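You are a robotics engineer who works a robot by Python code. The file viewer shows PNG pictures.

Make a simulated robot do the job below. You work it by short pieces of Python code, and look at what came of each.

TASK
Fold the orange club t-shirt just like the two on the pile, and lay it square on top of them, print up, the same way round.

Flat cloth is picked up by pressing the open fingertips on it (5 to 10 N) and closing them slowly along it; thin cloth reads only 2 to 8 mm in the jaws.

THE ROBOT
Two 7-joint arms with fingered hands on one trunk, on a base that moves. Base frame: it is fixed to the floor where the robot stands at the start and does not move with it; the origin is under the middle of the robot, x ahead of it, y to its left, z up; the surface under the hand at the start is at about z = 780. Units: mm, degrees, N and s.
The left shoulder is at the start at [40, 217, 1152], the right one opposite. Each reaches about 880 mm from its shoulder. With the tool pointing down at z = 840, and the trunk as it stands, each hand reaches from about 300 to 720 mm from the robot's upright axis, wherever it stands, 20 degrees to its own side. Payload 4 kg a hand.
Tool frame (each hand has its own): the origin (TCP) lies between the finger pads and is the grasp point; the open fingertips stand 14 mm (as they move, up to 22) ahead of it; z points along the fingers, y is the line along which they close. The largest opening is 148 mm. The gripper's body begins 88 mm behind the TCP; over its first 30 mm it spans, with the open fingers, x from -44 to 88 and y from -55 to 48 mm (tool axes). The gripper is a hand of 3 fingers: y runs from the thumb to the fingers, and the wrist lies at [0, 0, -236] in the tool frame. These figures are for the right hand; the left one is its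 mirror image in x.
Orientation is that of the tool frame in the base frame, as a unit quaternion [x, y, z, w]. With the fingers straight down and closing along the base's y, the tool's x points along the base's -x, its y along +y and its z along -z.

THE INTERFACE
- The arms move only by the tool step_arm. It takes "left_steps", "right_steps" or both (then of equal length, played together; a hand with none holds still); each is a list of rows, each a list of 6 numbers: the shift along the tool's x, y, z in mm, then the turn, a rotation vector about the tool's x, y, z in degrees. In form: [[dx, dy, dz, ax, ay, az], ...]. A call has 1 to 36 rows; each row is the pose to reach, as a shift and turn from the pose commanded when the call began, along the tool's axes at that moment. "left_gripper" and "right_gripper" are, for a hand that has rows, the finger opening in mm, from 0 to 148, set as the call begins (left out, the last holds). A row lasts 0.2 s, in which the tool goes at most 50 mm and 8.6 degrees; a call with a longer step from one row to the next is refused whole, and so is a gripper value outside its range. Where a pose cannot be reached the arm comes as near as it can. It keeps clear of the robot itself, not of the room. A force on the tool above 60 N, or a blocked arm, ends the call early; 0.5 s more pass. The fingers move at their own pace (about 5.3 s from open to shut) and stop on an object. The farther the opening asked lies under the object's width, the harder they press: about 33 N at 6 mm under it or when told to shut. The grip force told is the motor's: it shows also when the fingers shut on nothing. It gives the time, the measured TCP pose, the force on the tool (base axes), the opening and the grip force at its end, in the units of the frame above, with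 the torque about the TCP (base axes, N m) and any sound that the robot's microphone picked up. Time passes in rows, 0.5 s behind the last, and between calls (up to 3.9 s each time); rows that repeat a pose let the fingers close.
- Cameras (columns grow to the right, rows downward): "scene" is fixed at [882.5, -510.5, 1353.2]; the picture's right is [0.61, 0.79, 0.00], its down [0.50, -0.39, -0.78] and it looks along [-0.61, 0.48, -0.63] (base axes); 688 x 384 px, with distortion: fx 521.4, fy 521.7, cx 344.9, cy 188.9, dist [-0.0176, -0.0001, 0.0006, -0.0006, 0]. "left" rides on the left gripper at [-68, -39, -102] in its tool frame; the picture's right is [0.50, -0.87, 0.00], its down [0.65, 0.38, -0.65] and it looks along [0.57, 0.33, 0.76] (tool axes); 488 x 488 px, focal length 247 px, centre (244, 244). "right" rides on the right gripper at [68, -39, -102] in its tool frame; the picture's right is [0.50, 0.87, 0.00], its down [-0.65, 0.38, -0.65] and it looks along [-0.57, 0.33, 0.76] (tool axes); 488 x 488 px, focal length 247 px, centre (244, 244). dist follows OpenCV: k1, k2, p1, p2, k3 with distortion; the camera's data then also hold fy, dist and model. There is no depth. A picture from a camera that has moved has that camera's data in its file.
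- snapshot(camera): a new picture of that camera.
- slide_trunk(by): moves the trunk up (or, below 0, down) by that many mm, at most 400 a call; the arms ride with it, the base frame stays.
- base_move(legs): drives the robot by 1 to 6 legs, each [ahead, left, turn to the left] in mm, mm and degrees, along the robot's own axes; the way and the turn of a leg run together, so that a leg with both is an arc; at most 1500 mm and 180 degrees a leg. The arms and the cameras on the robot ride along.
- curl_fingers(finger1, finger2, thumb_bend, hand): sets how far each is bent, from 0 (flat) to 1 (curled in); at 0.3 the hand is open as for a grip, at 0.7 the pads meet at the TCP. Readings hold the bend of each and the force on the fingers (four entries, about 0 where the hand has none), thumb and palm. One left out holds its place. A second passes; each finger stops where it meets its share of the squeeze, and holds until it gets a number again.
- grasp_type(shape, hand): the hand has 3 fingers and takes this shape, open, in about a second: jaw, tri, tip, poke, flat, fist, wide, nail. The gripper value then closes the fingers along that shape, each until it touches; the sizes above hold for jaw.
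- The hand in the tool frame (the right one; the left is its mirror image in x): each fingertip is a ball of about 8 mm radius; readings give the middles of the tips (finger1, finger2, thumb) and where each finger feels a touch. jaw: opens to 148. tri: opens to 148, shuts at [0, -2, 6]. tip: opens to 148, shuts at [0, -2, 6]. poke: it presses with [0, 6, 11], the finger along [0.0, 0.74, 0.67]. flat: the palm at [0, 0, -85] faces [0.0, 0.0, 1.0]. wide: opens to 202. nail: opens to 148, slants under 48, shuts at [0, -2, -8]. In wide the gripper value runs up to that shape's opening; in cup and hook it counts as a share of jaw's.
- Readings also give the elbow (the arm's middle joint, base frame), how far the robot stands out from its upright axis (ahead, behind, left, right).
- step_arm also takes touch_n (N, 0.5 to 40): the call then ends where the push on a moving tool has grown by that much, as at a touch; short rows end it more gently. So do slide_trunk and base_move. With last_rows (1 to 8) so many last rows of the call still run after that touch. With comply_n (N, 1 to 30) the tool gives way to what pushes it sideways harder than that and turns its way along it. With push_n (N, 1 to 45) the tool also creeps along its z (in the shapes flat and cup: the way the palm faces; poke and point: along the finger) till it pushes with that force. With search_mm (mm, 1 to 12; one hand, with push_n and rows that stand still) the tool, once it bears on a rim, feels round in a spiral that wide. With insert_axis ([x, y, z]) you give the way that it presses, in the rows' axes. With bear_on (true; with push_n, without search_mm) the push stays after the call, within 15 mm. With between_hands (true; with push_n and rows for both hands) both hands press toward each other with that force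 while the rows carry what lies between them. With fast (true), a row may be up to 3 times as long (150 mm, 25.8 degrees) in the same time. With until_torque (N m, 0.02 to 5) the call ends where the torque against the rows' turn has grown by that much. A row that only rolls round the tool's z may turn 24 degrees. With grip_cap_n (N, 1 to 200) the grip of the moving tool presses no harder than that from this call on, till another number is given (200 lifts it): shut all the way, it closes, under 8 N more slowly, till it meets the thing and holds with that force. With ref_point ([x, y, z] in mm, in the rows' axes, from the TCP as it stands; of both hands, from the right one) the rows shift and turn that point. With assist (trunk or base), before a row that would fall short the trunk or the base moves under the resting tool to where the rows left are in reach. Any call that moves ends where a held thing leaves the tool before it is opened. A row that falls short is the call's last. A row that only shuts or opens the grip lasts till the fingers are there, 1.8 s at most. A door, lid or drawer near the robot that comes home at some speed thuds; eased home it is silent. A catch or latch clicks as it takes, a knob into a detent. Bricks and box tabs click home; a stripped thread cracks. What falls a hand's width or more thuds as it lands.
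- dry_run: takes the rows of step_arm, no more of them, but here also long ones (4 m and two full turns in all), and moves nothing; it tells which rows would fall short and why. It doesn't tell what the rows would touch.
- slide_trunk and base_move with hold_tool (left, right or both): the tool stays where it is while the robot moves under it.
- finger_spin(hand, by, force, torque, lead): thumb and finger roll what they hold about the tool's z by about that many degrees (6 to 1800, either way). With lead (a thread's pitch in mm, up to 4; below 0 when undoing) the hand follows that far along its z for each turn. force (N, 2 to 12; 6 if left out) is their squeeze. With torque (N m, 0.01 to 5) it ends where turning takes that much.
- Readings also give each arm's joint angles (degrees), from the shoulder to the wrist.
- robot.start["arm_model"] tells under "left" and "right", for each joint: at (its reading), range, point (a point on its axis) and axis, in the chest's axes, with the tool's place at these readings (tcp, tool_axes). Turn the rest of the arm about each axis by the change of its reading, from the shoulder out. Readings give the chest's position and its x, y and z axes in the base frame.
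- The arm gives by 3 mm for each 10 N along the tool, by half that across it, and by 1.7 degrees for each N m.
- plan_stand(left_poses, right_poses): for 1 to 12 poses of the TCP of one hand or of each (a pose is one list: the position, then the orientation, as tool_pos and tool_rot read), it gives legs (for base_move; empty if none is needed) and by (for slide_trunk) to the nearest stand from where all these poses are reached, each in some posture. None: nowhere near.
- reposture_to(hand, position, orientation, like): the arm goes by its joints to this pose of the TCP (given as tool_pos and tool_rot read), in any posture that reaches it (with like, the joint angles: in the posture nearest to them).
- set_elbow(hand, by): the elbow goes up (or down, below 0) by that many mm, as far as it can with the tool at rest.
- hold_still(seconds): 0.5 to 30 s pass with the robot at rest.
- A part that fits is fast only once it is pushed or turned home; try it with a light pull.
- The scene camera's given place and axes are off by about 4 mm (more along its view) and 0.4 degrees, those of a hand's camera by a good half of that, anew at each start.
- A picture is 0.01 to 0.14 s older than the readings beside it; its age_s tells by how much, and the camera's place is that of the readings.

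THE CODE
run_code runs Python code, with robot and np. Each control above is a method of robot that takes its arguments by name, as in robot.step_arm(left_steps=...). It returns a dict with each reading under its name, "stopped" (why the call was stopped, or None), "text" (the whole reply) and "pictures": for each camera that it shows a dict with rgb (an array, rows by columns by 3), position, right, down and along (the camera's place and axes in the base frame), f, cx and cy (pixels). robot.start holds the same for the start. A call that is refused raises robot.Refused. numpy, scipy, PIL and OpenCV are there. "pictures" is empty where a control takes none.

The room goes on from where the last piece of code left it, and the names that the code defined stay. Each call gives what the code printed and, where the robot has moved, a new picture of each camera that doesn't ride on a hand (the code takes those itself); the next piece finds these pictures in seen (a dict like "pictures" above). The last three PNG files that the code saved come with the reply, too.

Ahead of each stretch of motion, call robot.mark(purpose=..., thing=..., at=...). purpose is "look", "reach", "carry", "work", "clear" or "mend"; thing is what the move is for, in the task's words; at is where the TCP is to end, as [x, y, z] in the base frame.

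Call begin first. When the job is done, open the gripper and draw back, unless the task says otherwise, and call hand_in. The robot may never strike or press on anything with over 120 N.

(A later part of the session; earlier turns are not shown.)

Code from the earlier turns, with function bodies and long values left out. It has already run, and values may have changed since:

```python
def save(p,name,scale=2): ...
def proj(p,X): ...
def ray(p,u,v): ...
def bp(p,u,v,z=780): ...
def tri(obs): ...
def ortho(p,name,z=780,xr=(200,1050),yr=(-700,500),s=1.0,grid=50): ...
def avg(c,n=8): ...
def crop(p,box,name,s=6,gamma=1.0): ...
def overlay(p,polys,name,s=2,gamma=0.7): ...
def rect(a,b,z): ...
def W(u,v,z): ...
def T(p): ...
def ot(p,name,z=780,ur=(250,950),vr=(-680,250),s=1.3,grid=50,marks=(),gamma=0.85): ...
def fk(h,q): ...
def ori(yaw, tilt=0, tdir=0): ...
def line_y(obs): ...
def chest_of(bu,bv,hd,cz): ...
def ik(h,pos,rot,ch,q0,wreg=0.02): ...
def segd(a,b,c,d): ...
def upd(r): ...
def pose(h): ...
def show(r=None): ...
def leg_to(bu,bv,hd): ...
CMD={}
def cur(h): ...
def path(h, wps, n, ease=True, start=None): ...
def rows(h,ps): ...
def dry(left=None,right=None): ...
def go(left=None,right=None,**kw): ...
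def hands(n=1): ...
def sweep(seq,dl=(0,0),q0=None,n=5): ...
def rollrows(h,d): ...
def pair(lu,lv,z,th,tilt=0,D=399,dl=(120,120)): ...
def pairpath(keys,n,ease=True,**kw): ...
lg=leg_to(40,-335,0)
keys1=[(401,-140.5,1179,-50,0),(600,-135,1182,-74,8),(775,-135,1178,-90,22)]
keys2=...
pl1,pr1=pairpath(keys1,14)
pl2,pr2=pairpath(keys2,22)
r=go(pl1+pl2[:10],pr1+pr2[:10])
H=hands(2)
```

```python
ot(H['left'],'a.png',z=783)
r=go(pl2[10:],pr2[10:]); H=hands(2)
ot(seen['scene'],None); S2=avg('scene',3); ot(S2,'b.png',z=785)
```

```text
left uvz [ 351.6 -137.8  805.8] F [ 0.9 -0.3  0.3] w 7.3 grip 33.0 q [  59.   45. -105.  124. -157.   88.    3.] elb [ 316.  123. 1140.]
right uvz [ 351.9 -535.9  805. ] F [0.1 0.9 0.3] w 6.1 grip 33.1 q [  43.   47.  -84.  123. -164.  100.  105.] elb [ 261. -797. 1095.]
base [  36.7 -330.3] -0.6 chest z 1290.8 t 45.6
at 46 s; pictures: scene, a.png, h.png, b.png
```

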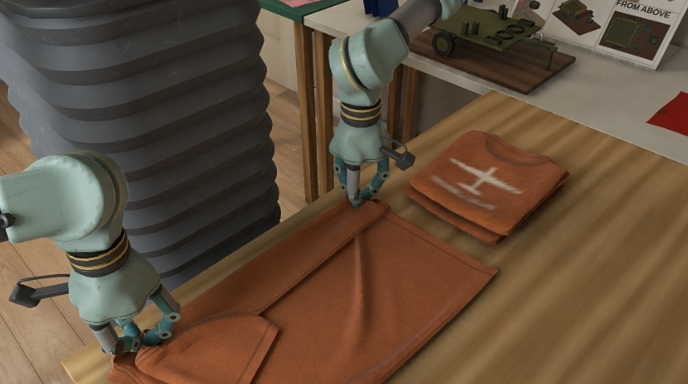

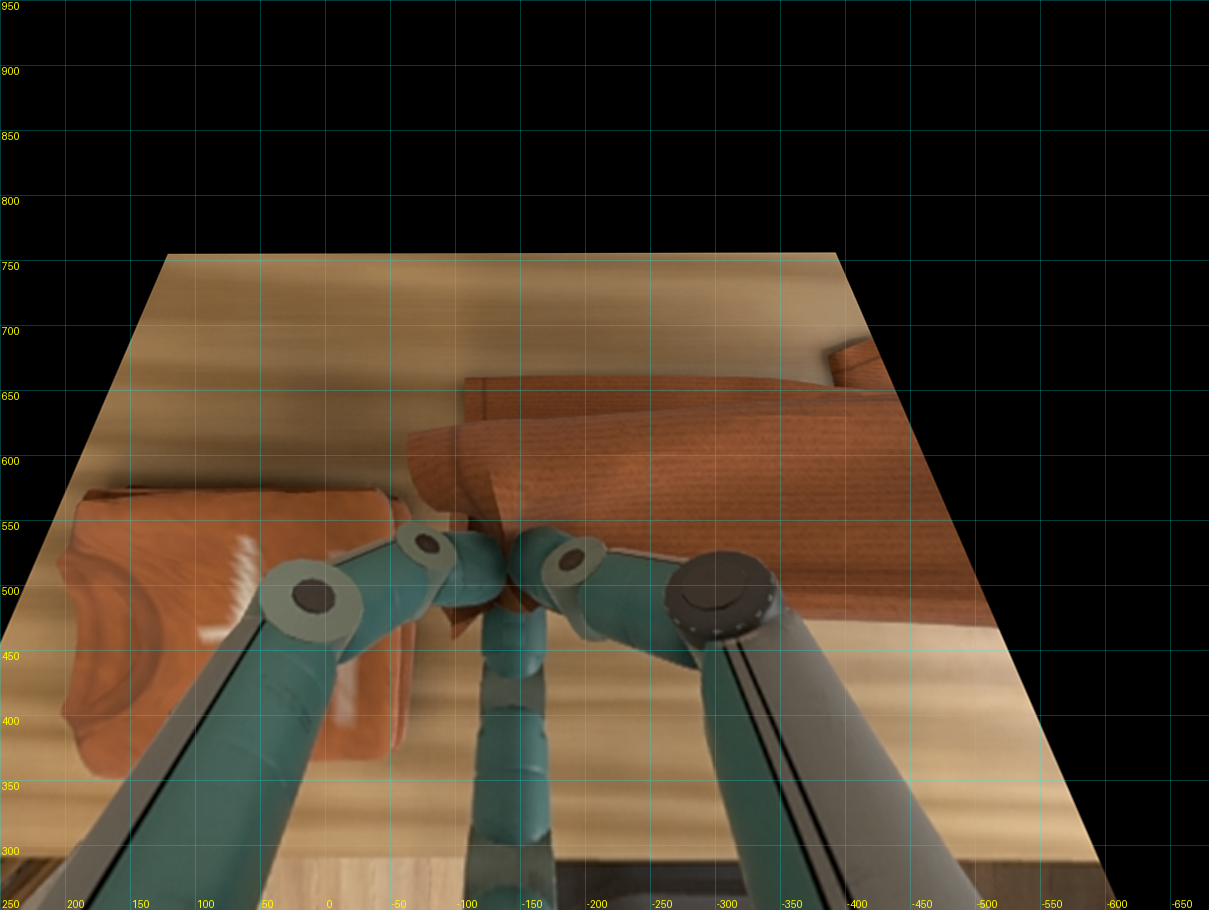

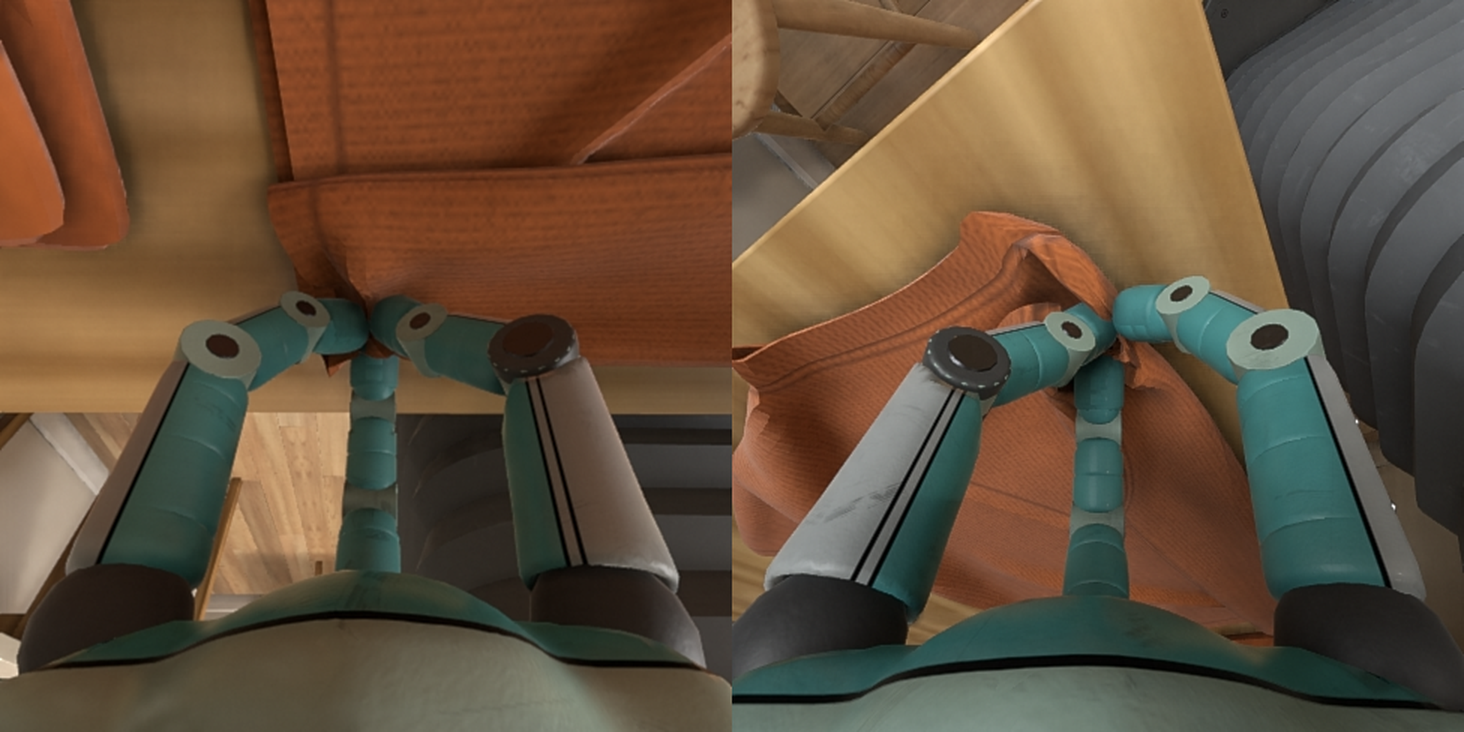

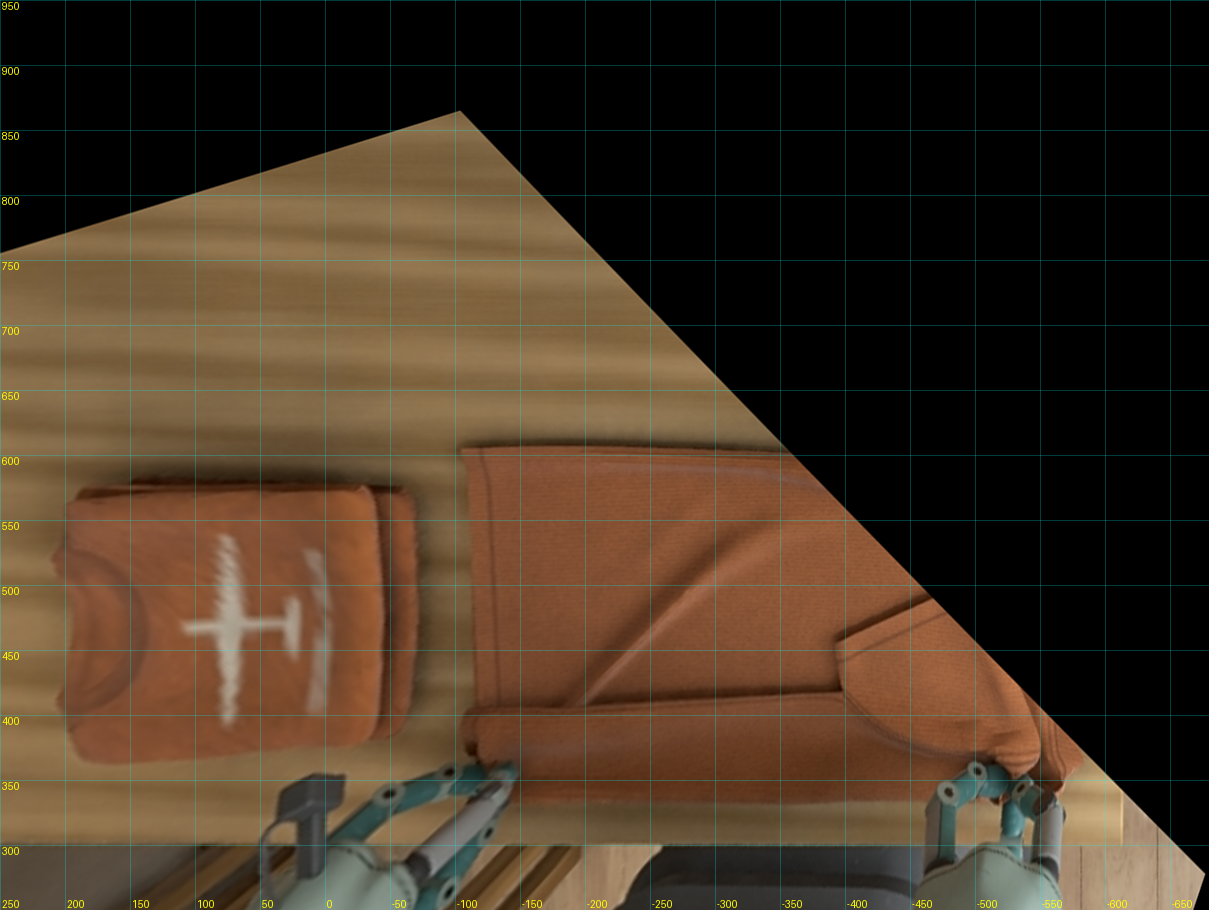

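```python
robot.mark(purpose='clear',thing='orange club t-shirt',at=list(W(370,-535,880)))
l0,r0=cur('left'),cur('right')
pl=[l0]*7+path('left',[(l0[0]+[0,0,45],l0[1]),(l0[0]+W(20,0,85),l0[1])],7)
pr=[r0]*7+path('right',[(r0[0]+[0,0,45],r0[1]),(r0[0]+W(20,0,85),r0[1])],7)
r=go(pl,pr,left_gripper=50,right_gripper=50); H=hands(2)
S2=avg('scene',3); ot(S2,'b.png',z=785); ot(H['right'],'a.png',z=785)
```

```text
left uvz [ 371.2 -137.9  891.1] F [ 0.1 -0.1 -0.6] w 50.4 grip 0.0 q [  69.   47. -101.  131. -148.   96.   -1.] elb [ 332.  133. 1191.]
right uvz [ 371.5 -536.6  890.1] F [-0.6  0.3 -0.3] w 50.5 grip 0.1 q [  53.   49.  -80.  131. -156.  111.  103.] elb [ 288. -805. 1138.]
base [  36.7 -330.3] -0.6 chest z 1290.8 t 50.2
at 50 s; pictures: scene, h.png, b.png, a.png
```

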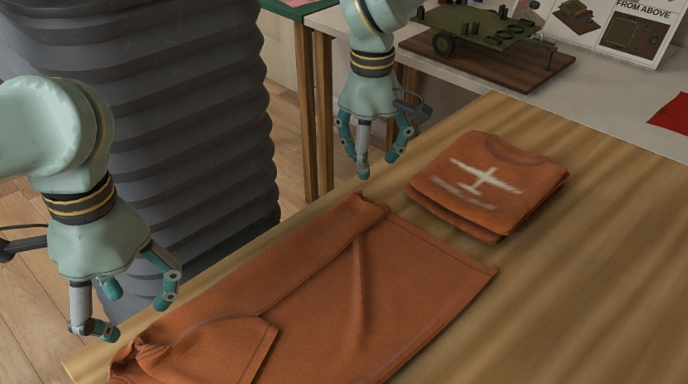

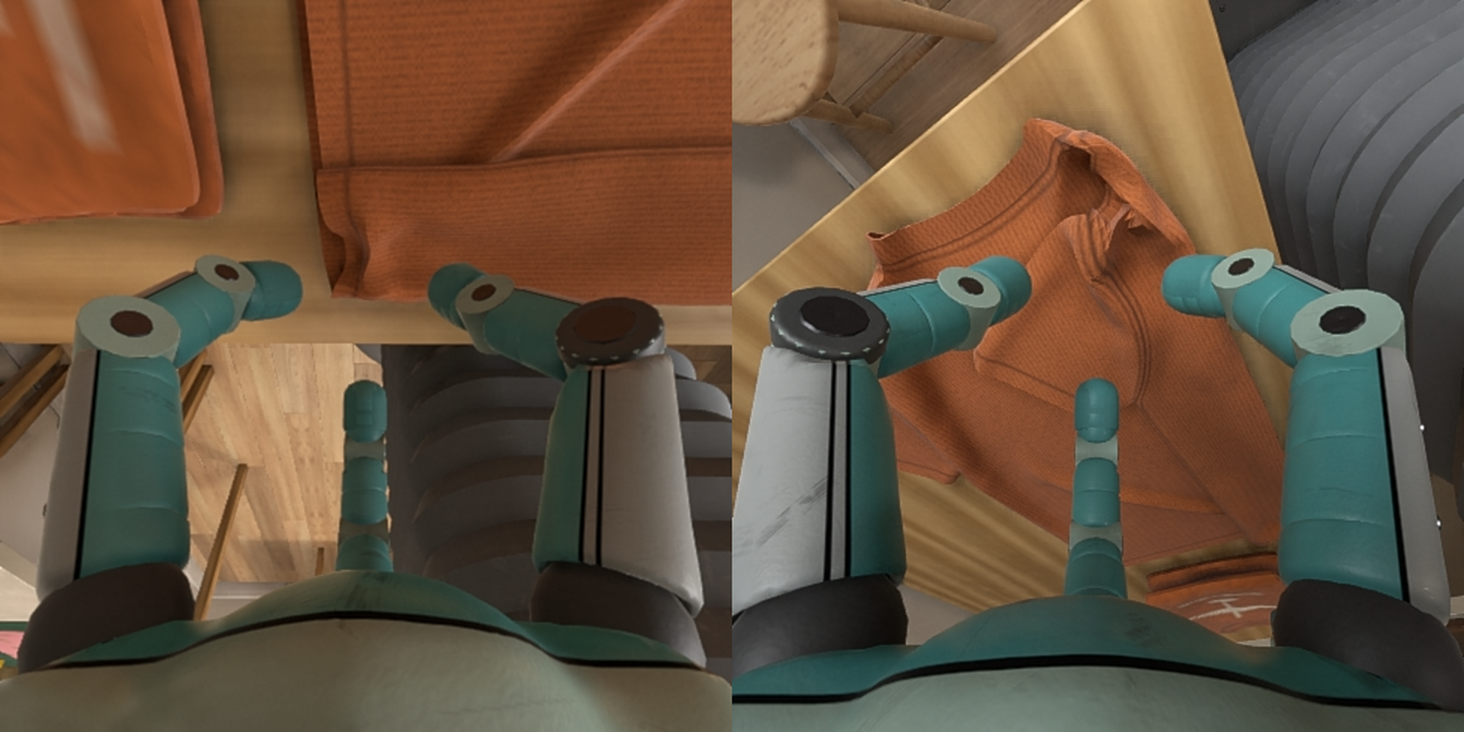

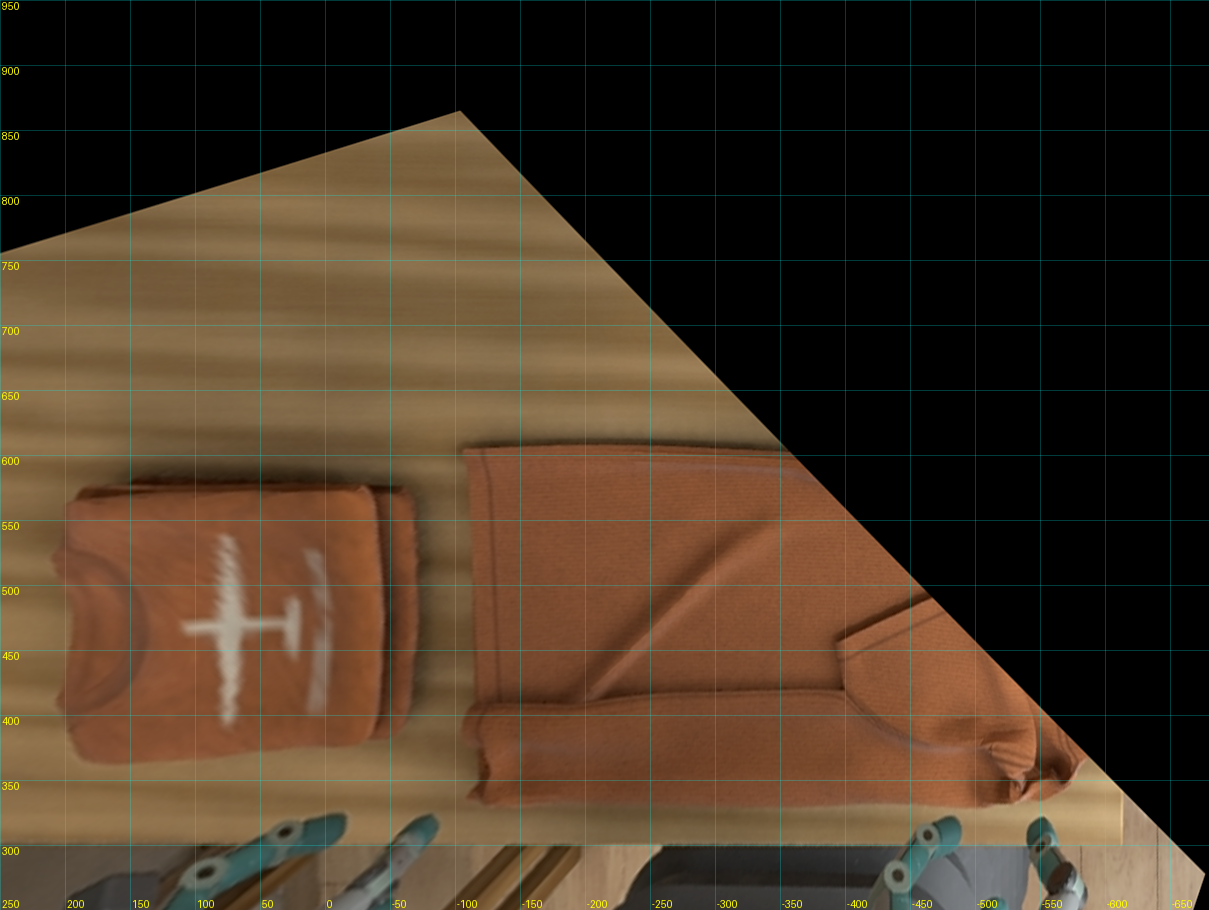

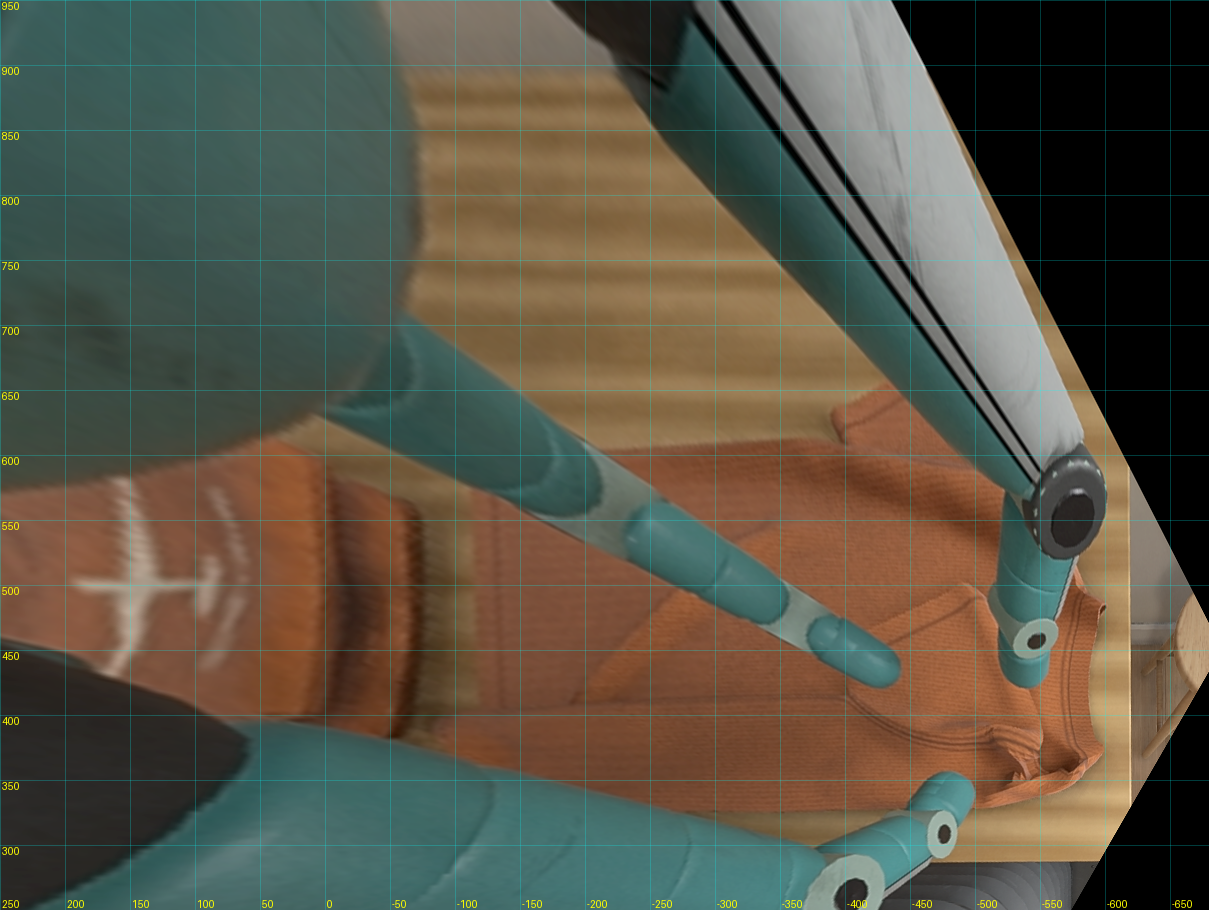

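```python
H={c:avg(c,6) for c in('left','right')}
crop(H['right'],(70,60,330,330),'a.png',4,0.7)
crop(avg('scene',6),(80,290,300,384),'b.png',6,0.7)
crop(H['left'],(180,60,400,230),'c.png',5,0.7)
```

```text
at 50 s; pictures: a.png, b.png, c.png
```

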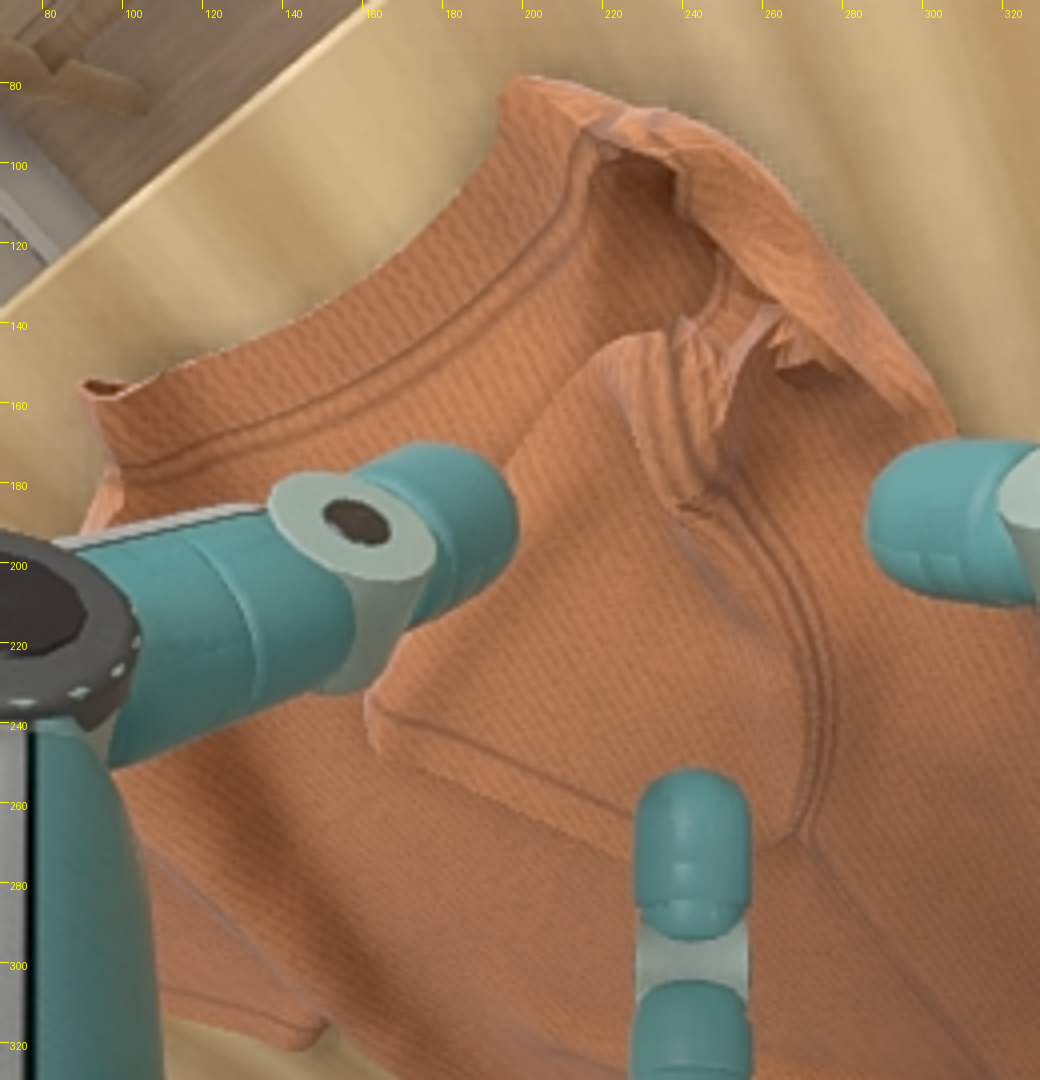

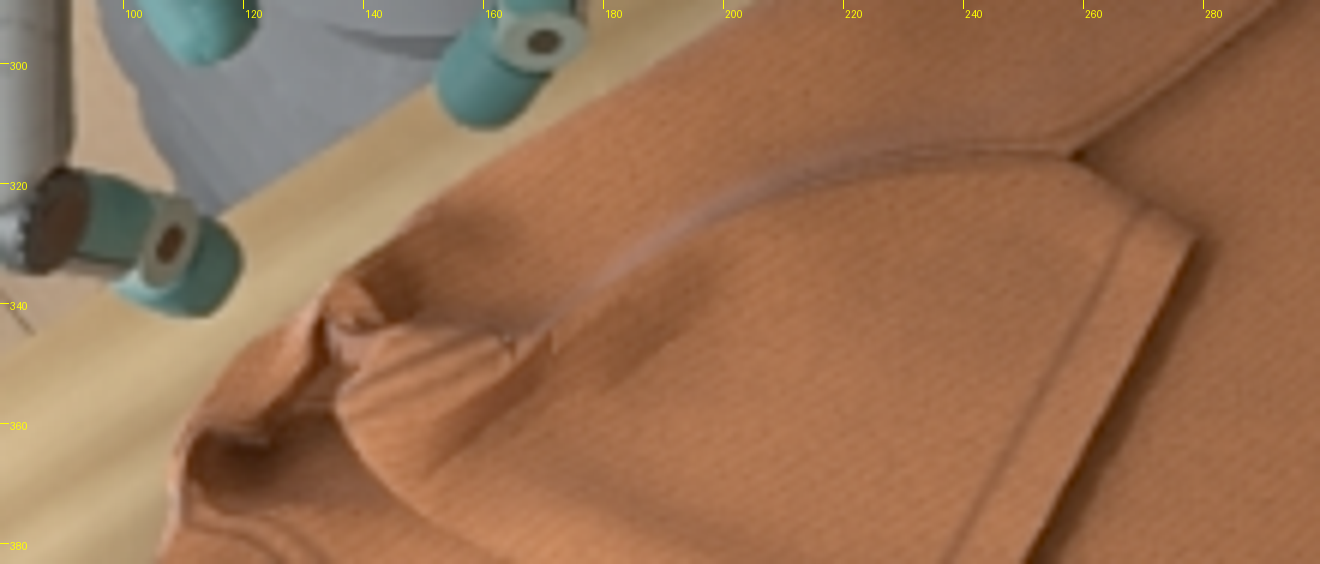

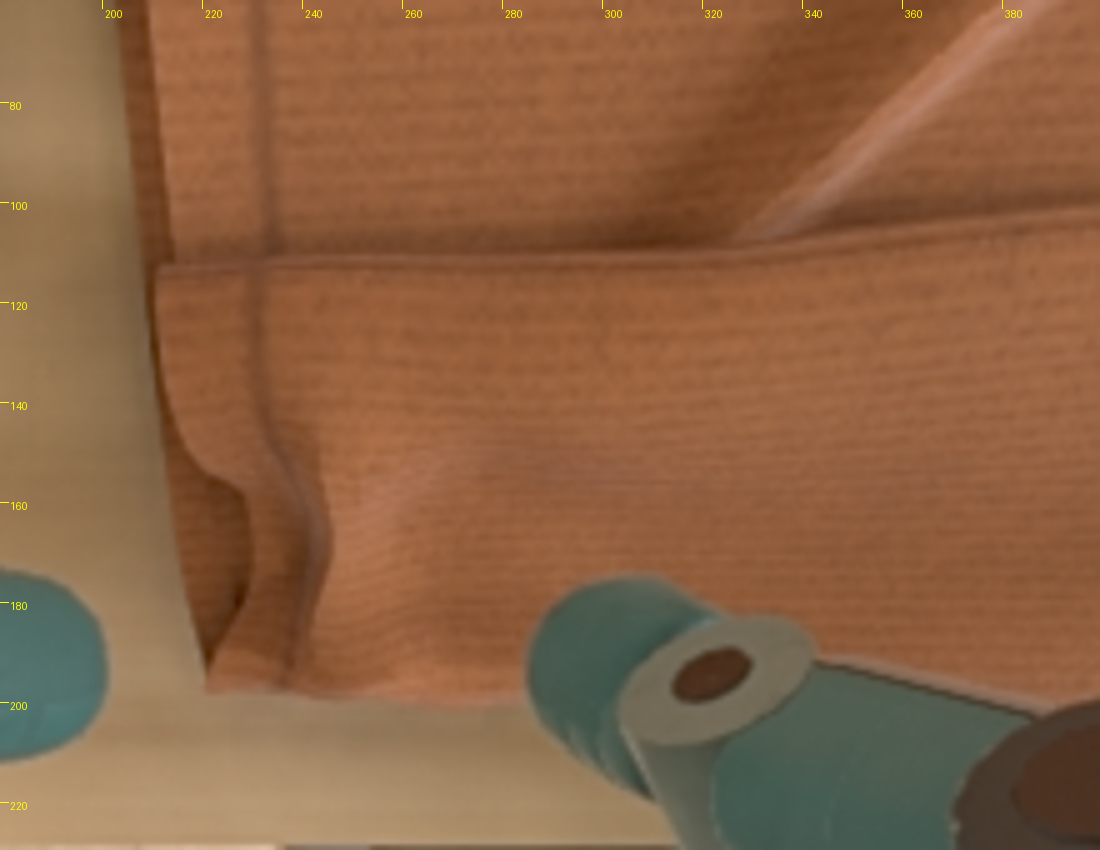

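```python
robot.mark(purpose='reach',thing='orange club t-shirt',at=list(W(675,-470,797)))
pl=path('left',[(W(588,-142,975),ori(90))],11)
pr=path('right',[(W(670,-470,975),ori(90))],11)
d=dry(pl,pr)
if 'every row is in reach' in d['text']:
    r=go(pl,pr,left_gripper=42,right_gripper=42); H=hands(4)
    ot(H['left'],'a.png',z=784,ur=(280,780),vr=(-650,0),s=1.8); ot(H['right'],'b.png',z=784,ur=(280,780),vr=(-650,0),s=1.8)
```

```text
left_steps max step 26.3 6.8
right_steps max step 35.9 6.8
every row is in reach
left fingertips at the last pose, as now bent (base frame): [[582.0, -36.0, 969.0], [589.0, -93.0, 969.0], [635.0, -58.0, 969.0]]
right fingertips at the last pose, as now bent (base frame): [[716.0, -406.0, 968.0], [708.0, -349.0, 968.0], [761.0, -371.0, 968.0]]
left uvz [ 587.6 -144.   975.3] F [-0.6  0.1 -0.3] w 40.9 grip 0.0 q [  78.   34.  -85.   88. -134.  107.   20.] elb [ 395.   63. 1230.]
right uvz [ 669.9 -471.7  973.8] F [-0.3  0.1  0.1] w 42.0 grip 0.0 q [  82.   17.  -90.   57. -126.  101.    9.] elb [ 432. -627. 1245.]
base [  36.7 -330.3] -0.6 chest z 1291.0 t 53.7
at 54 s; pictures: scene, h.png, a.png, b.png
```

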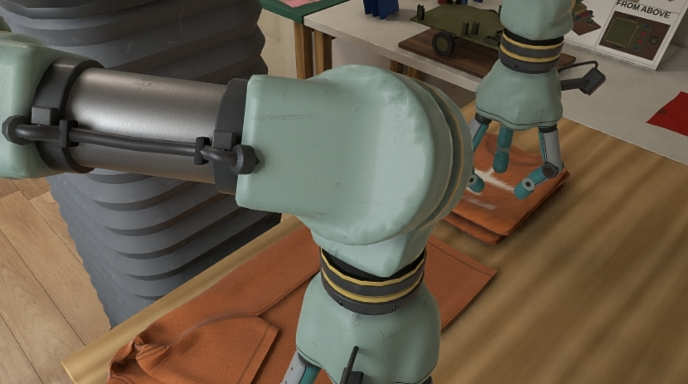

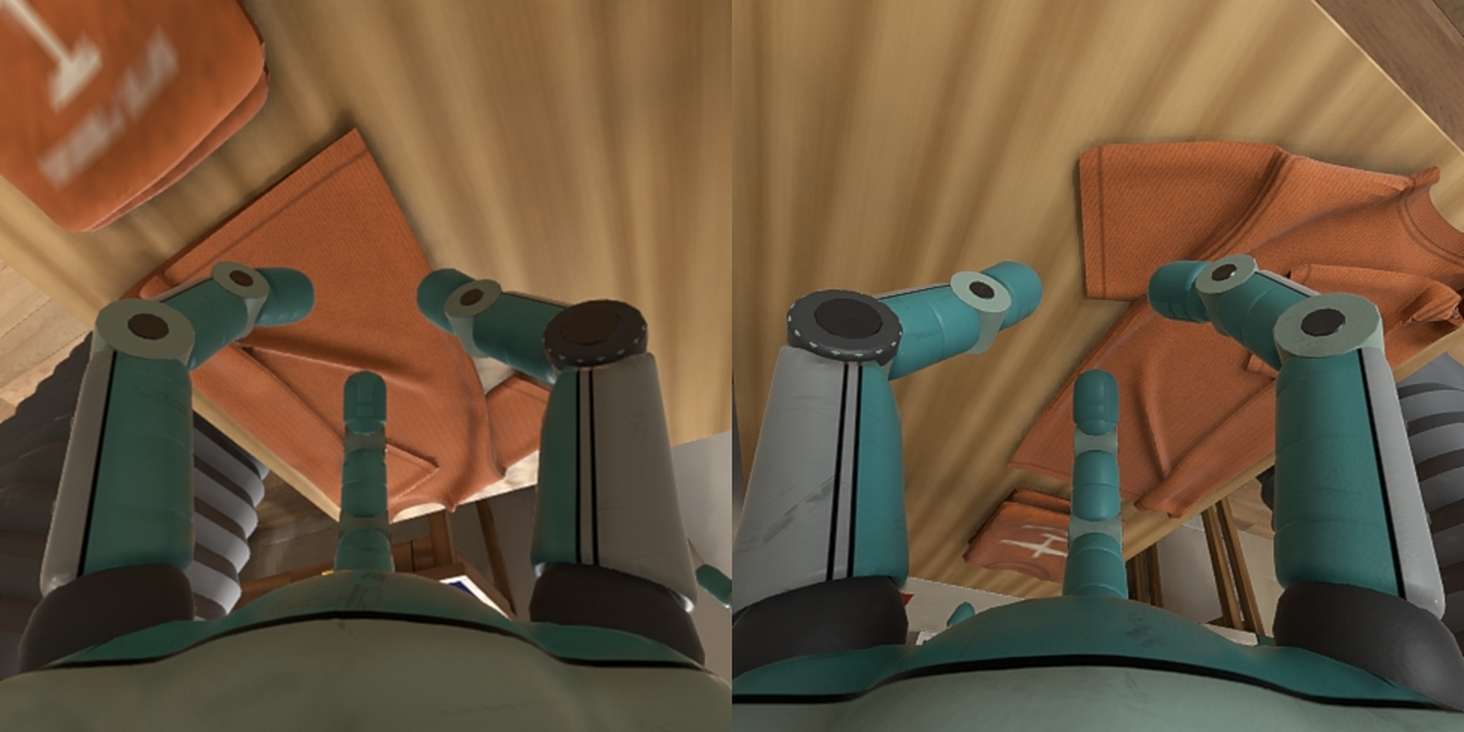

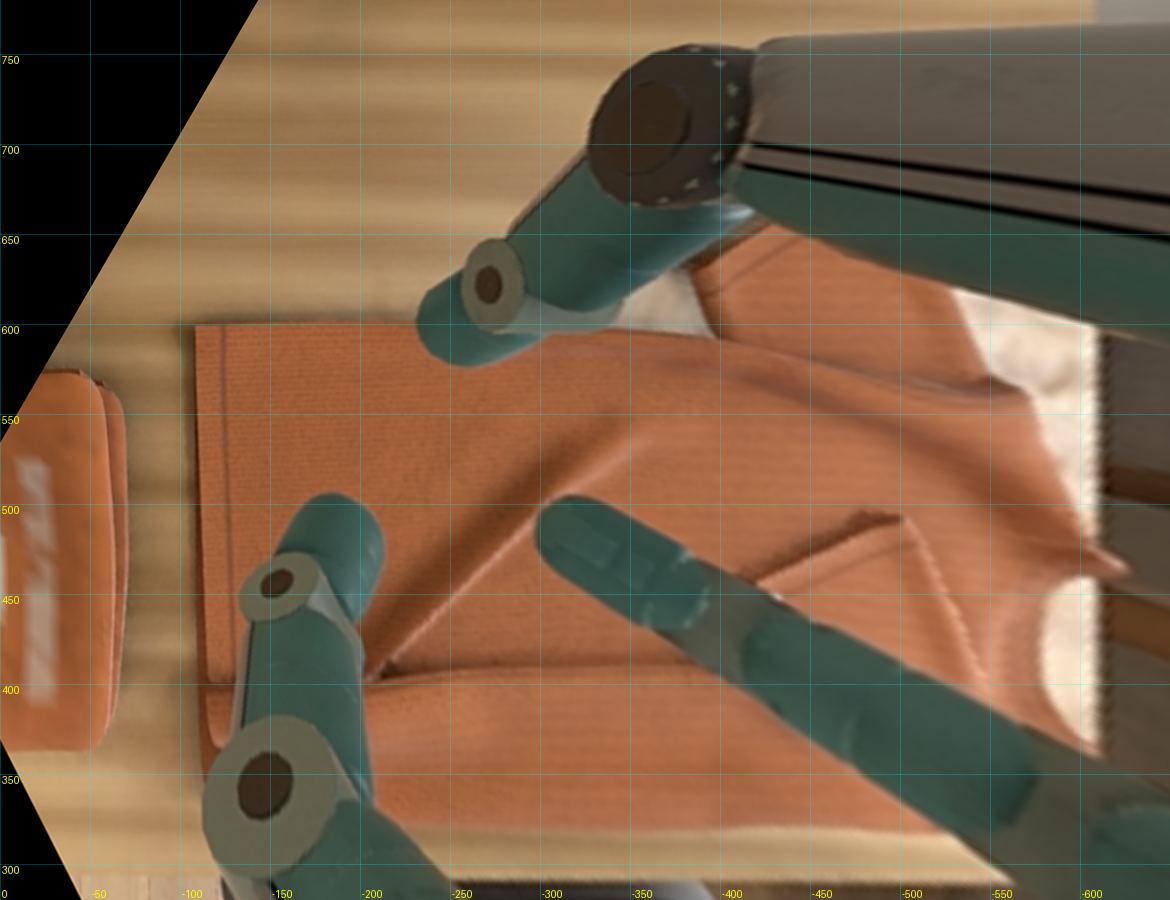

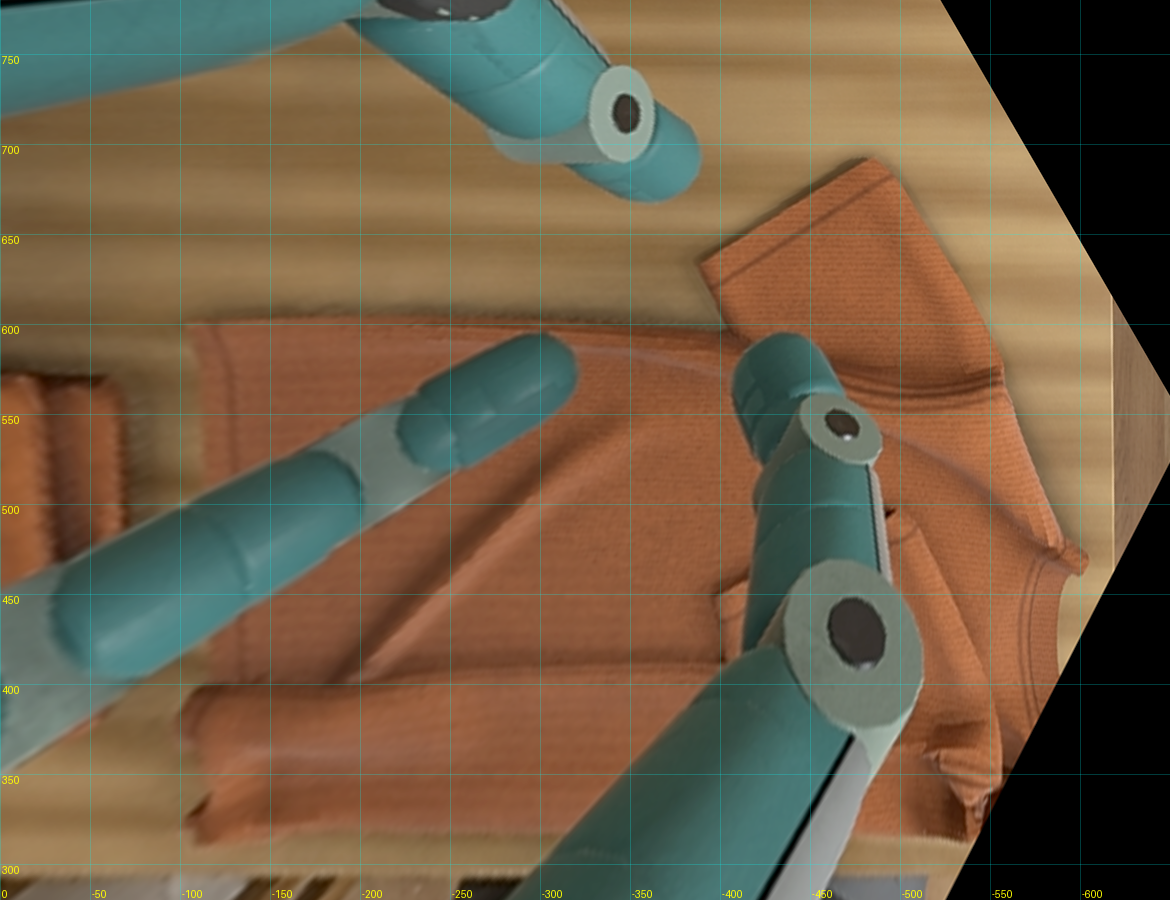

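```python
robot.mark(purpose='reach',thing='orange club t-shirt',at=list(W(668,-460,796)))
r=upd(robot.slide_trunk(by=-140)); CMD.clear()
pl=path('left',[(W(591,-139,805),ori(90))],4)
pr=path('right',[(W(668,-459,807),ori(110))],4)
r=go(pl,pr)
r=go([cur('left')]*7,[cur('right')]*7,push_n=7)
H=hands(2)
```

```text
left uvz [ 591.  -139.2  804.6] F [-0.2  0.1  0.1] w 40.9 grip 0.1 q [  75.   34.  -85.   86. -135.  103.   20.] elb [ 392.   62. 1071.]
right uvz [ 667.4 -458.8  806.6] F [0.1 0.1 0.1] w 42.0 grip 0.0 q [  80.   14.  -91.   54. -126.   98.  -10.] elb [ 433. -612. 1090.]
base [  36.7 -330.3] -0.6 chest z 1152.5 t 57.7
left uvz [ 591.1 -139.1  796.1] F [0.7 1.  7.2] w 42.3 grip 0.0 q [  74.   33.  -85.   84. -135.  102.   20.] elb [ 392.   59. 1066.]
right uvz [ 667.6 -458.2  795.7] F [-0.4  0.5  7. ] w 43.4 grip 0.0 q [  79.   14.  -91.   52. -126.   96.  -10.] elb [ 433. -607. 1083.]
base [  36.7 -330.3] -0.6 chest z 1152.5 t 59.6
at 60 s; pictures: scene, h.png
```

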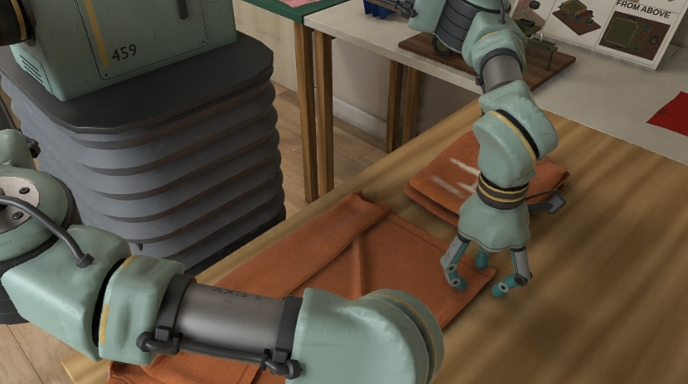

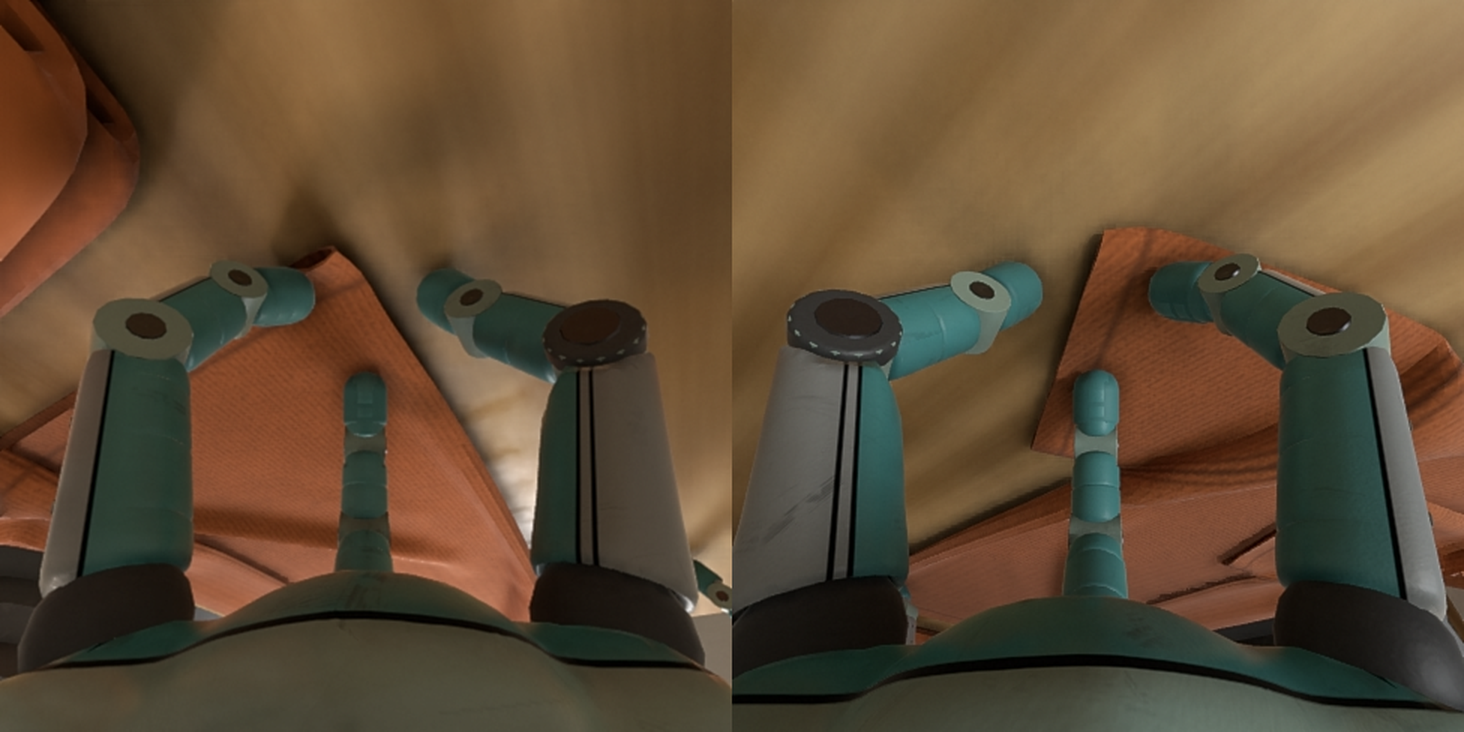

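```python
r=go([cur('left')]*9,[cur('right')]*9,push_n=7,left_gripper=0,right_gripper=0)
print(r['left_fingertips'],r['right_fingertips'])
H=hands(2)
```

```text
left uvz [ 591.7 -139.8  796. ] F [0.5 0.  6.9] w 0.0 grip 33.3 q [  74.   33.  -85.   84. -135.  102.   20.] elb [ 392.   59. 1066.]
right uvz [ 668.2 -458.2  795.6] F [ 0.2 -0.1  6.8] w 0.0 grip 32.7 q [  79.   14.  -91.   52. -126.   96.  -10.] elb [ 433. -607. 1083.]
base [  36.7 -330.3] -0.6 chest z 1152.5 t 63.8
[[-6.0, 4.4, 5.6], [10.6, 6.4, 5.0], [-0.3, -3.2, 6.2]] [[9.1, 7.0, 5.6], [-7.2, 5.6, 4.5], [-0.7, -3.9, 6.6]]
at 64 s; pictures: scene, h.png
```

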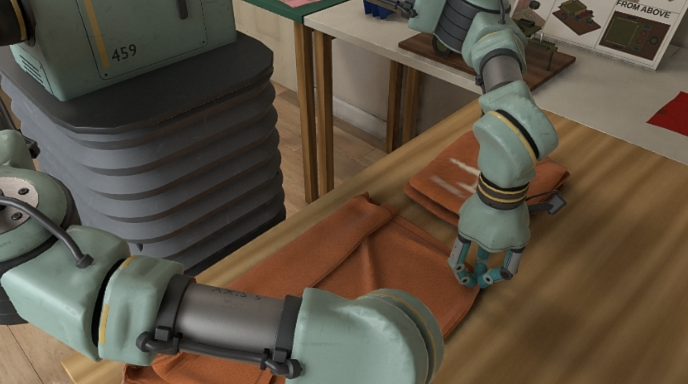

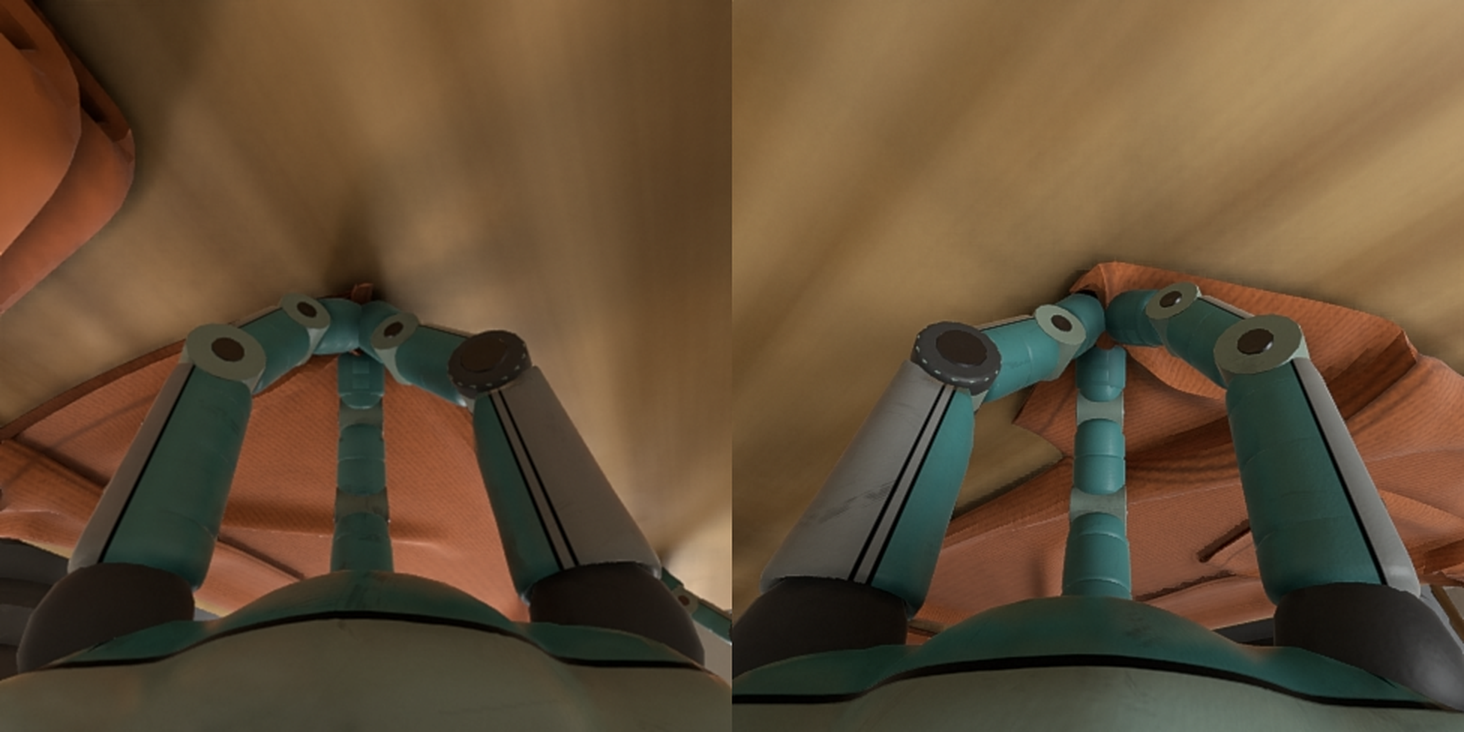

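```python
S2=avg('scene',3); ot(S2,'b.png',z=786,ur=(280,780),vr=(-650,0),s=1.8)
robot.mark(purpose='work',thing='orange club t-shirt',at=list(W(540,-458,915)))
pl=path('left',[(W(580,-140,822),ori(90,4)),(W(540,-140,848),ori(90,15))],10)
pr=path('right',[(W(640,-458,848),ori(110,4)),(W(545,-458,915),ori(110,15))],10)
d=dry(pl,pr)
if 'every row is in reach' in d['text']:
    r=go(pl,pr); H=hands(2)
```

```text
left_steps max step 9.0 2.1
right_steps max step 21.3 2.0
every row is in reach
left fingertips at the last pose, as now bent (base frame): [[550.0, -58.0, 838.0], [550.0, -75.0, 838.0], [558.0, -63.0, 839.0]]
right fingertips at the last pose, as now bent (base frame): [[602.0, -391.0, 906.0], [596.0, -376.0, 905.0], [608.0, -377.0, 906.0]]
left uvz [ 539.  -139.5  844.2] F [ 1.6 -0.4 -0.2] w 0.0 grip 33.1 q [  75.   44.  -84.  115. -149.  104.   40.] elb [ 359.  113. 1081.]
right uvz [ 544.1 -459.2  911.7] F [ 0.2  0.7 -0.7] w 0.0 grip 33.0 q [  89.   34.  -90.  113. -140.  105.   26.] elb [ 397. -726. 1145.]
base [  36.7 -330.3] -0.6 chest z 1152.5 t 66.4
at 66 s; pictures: scene, b.png, h.png
```

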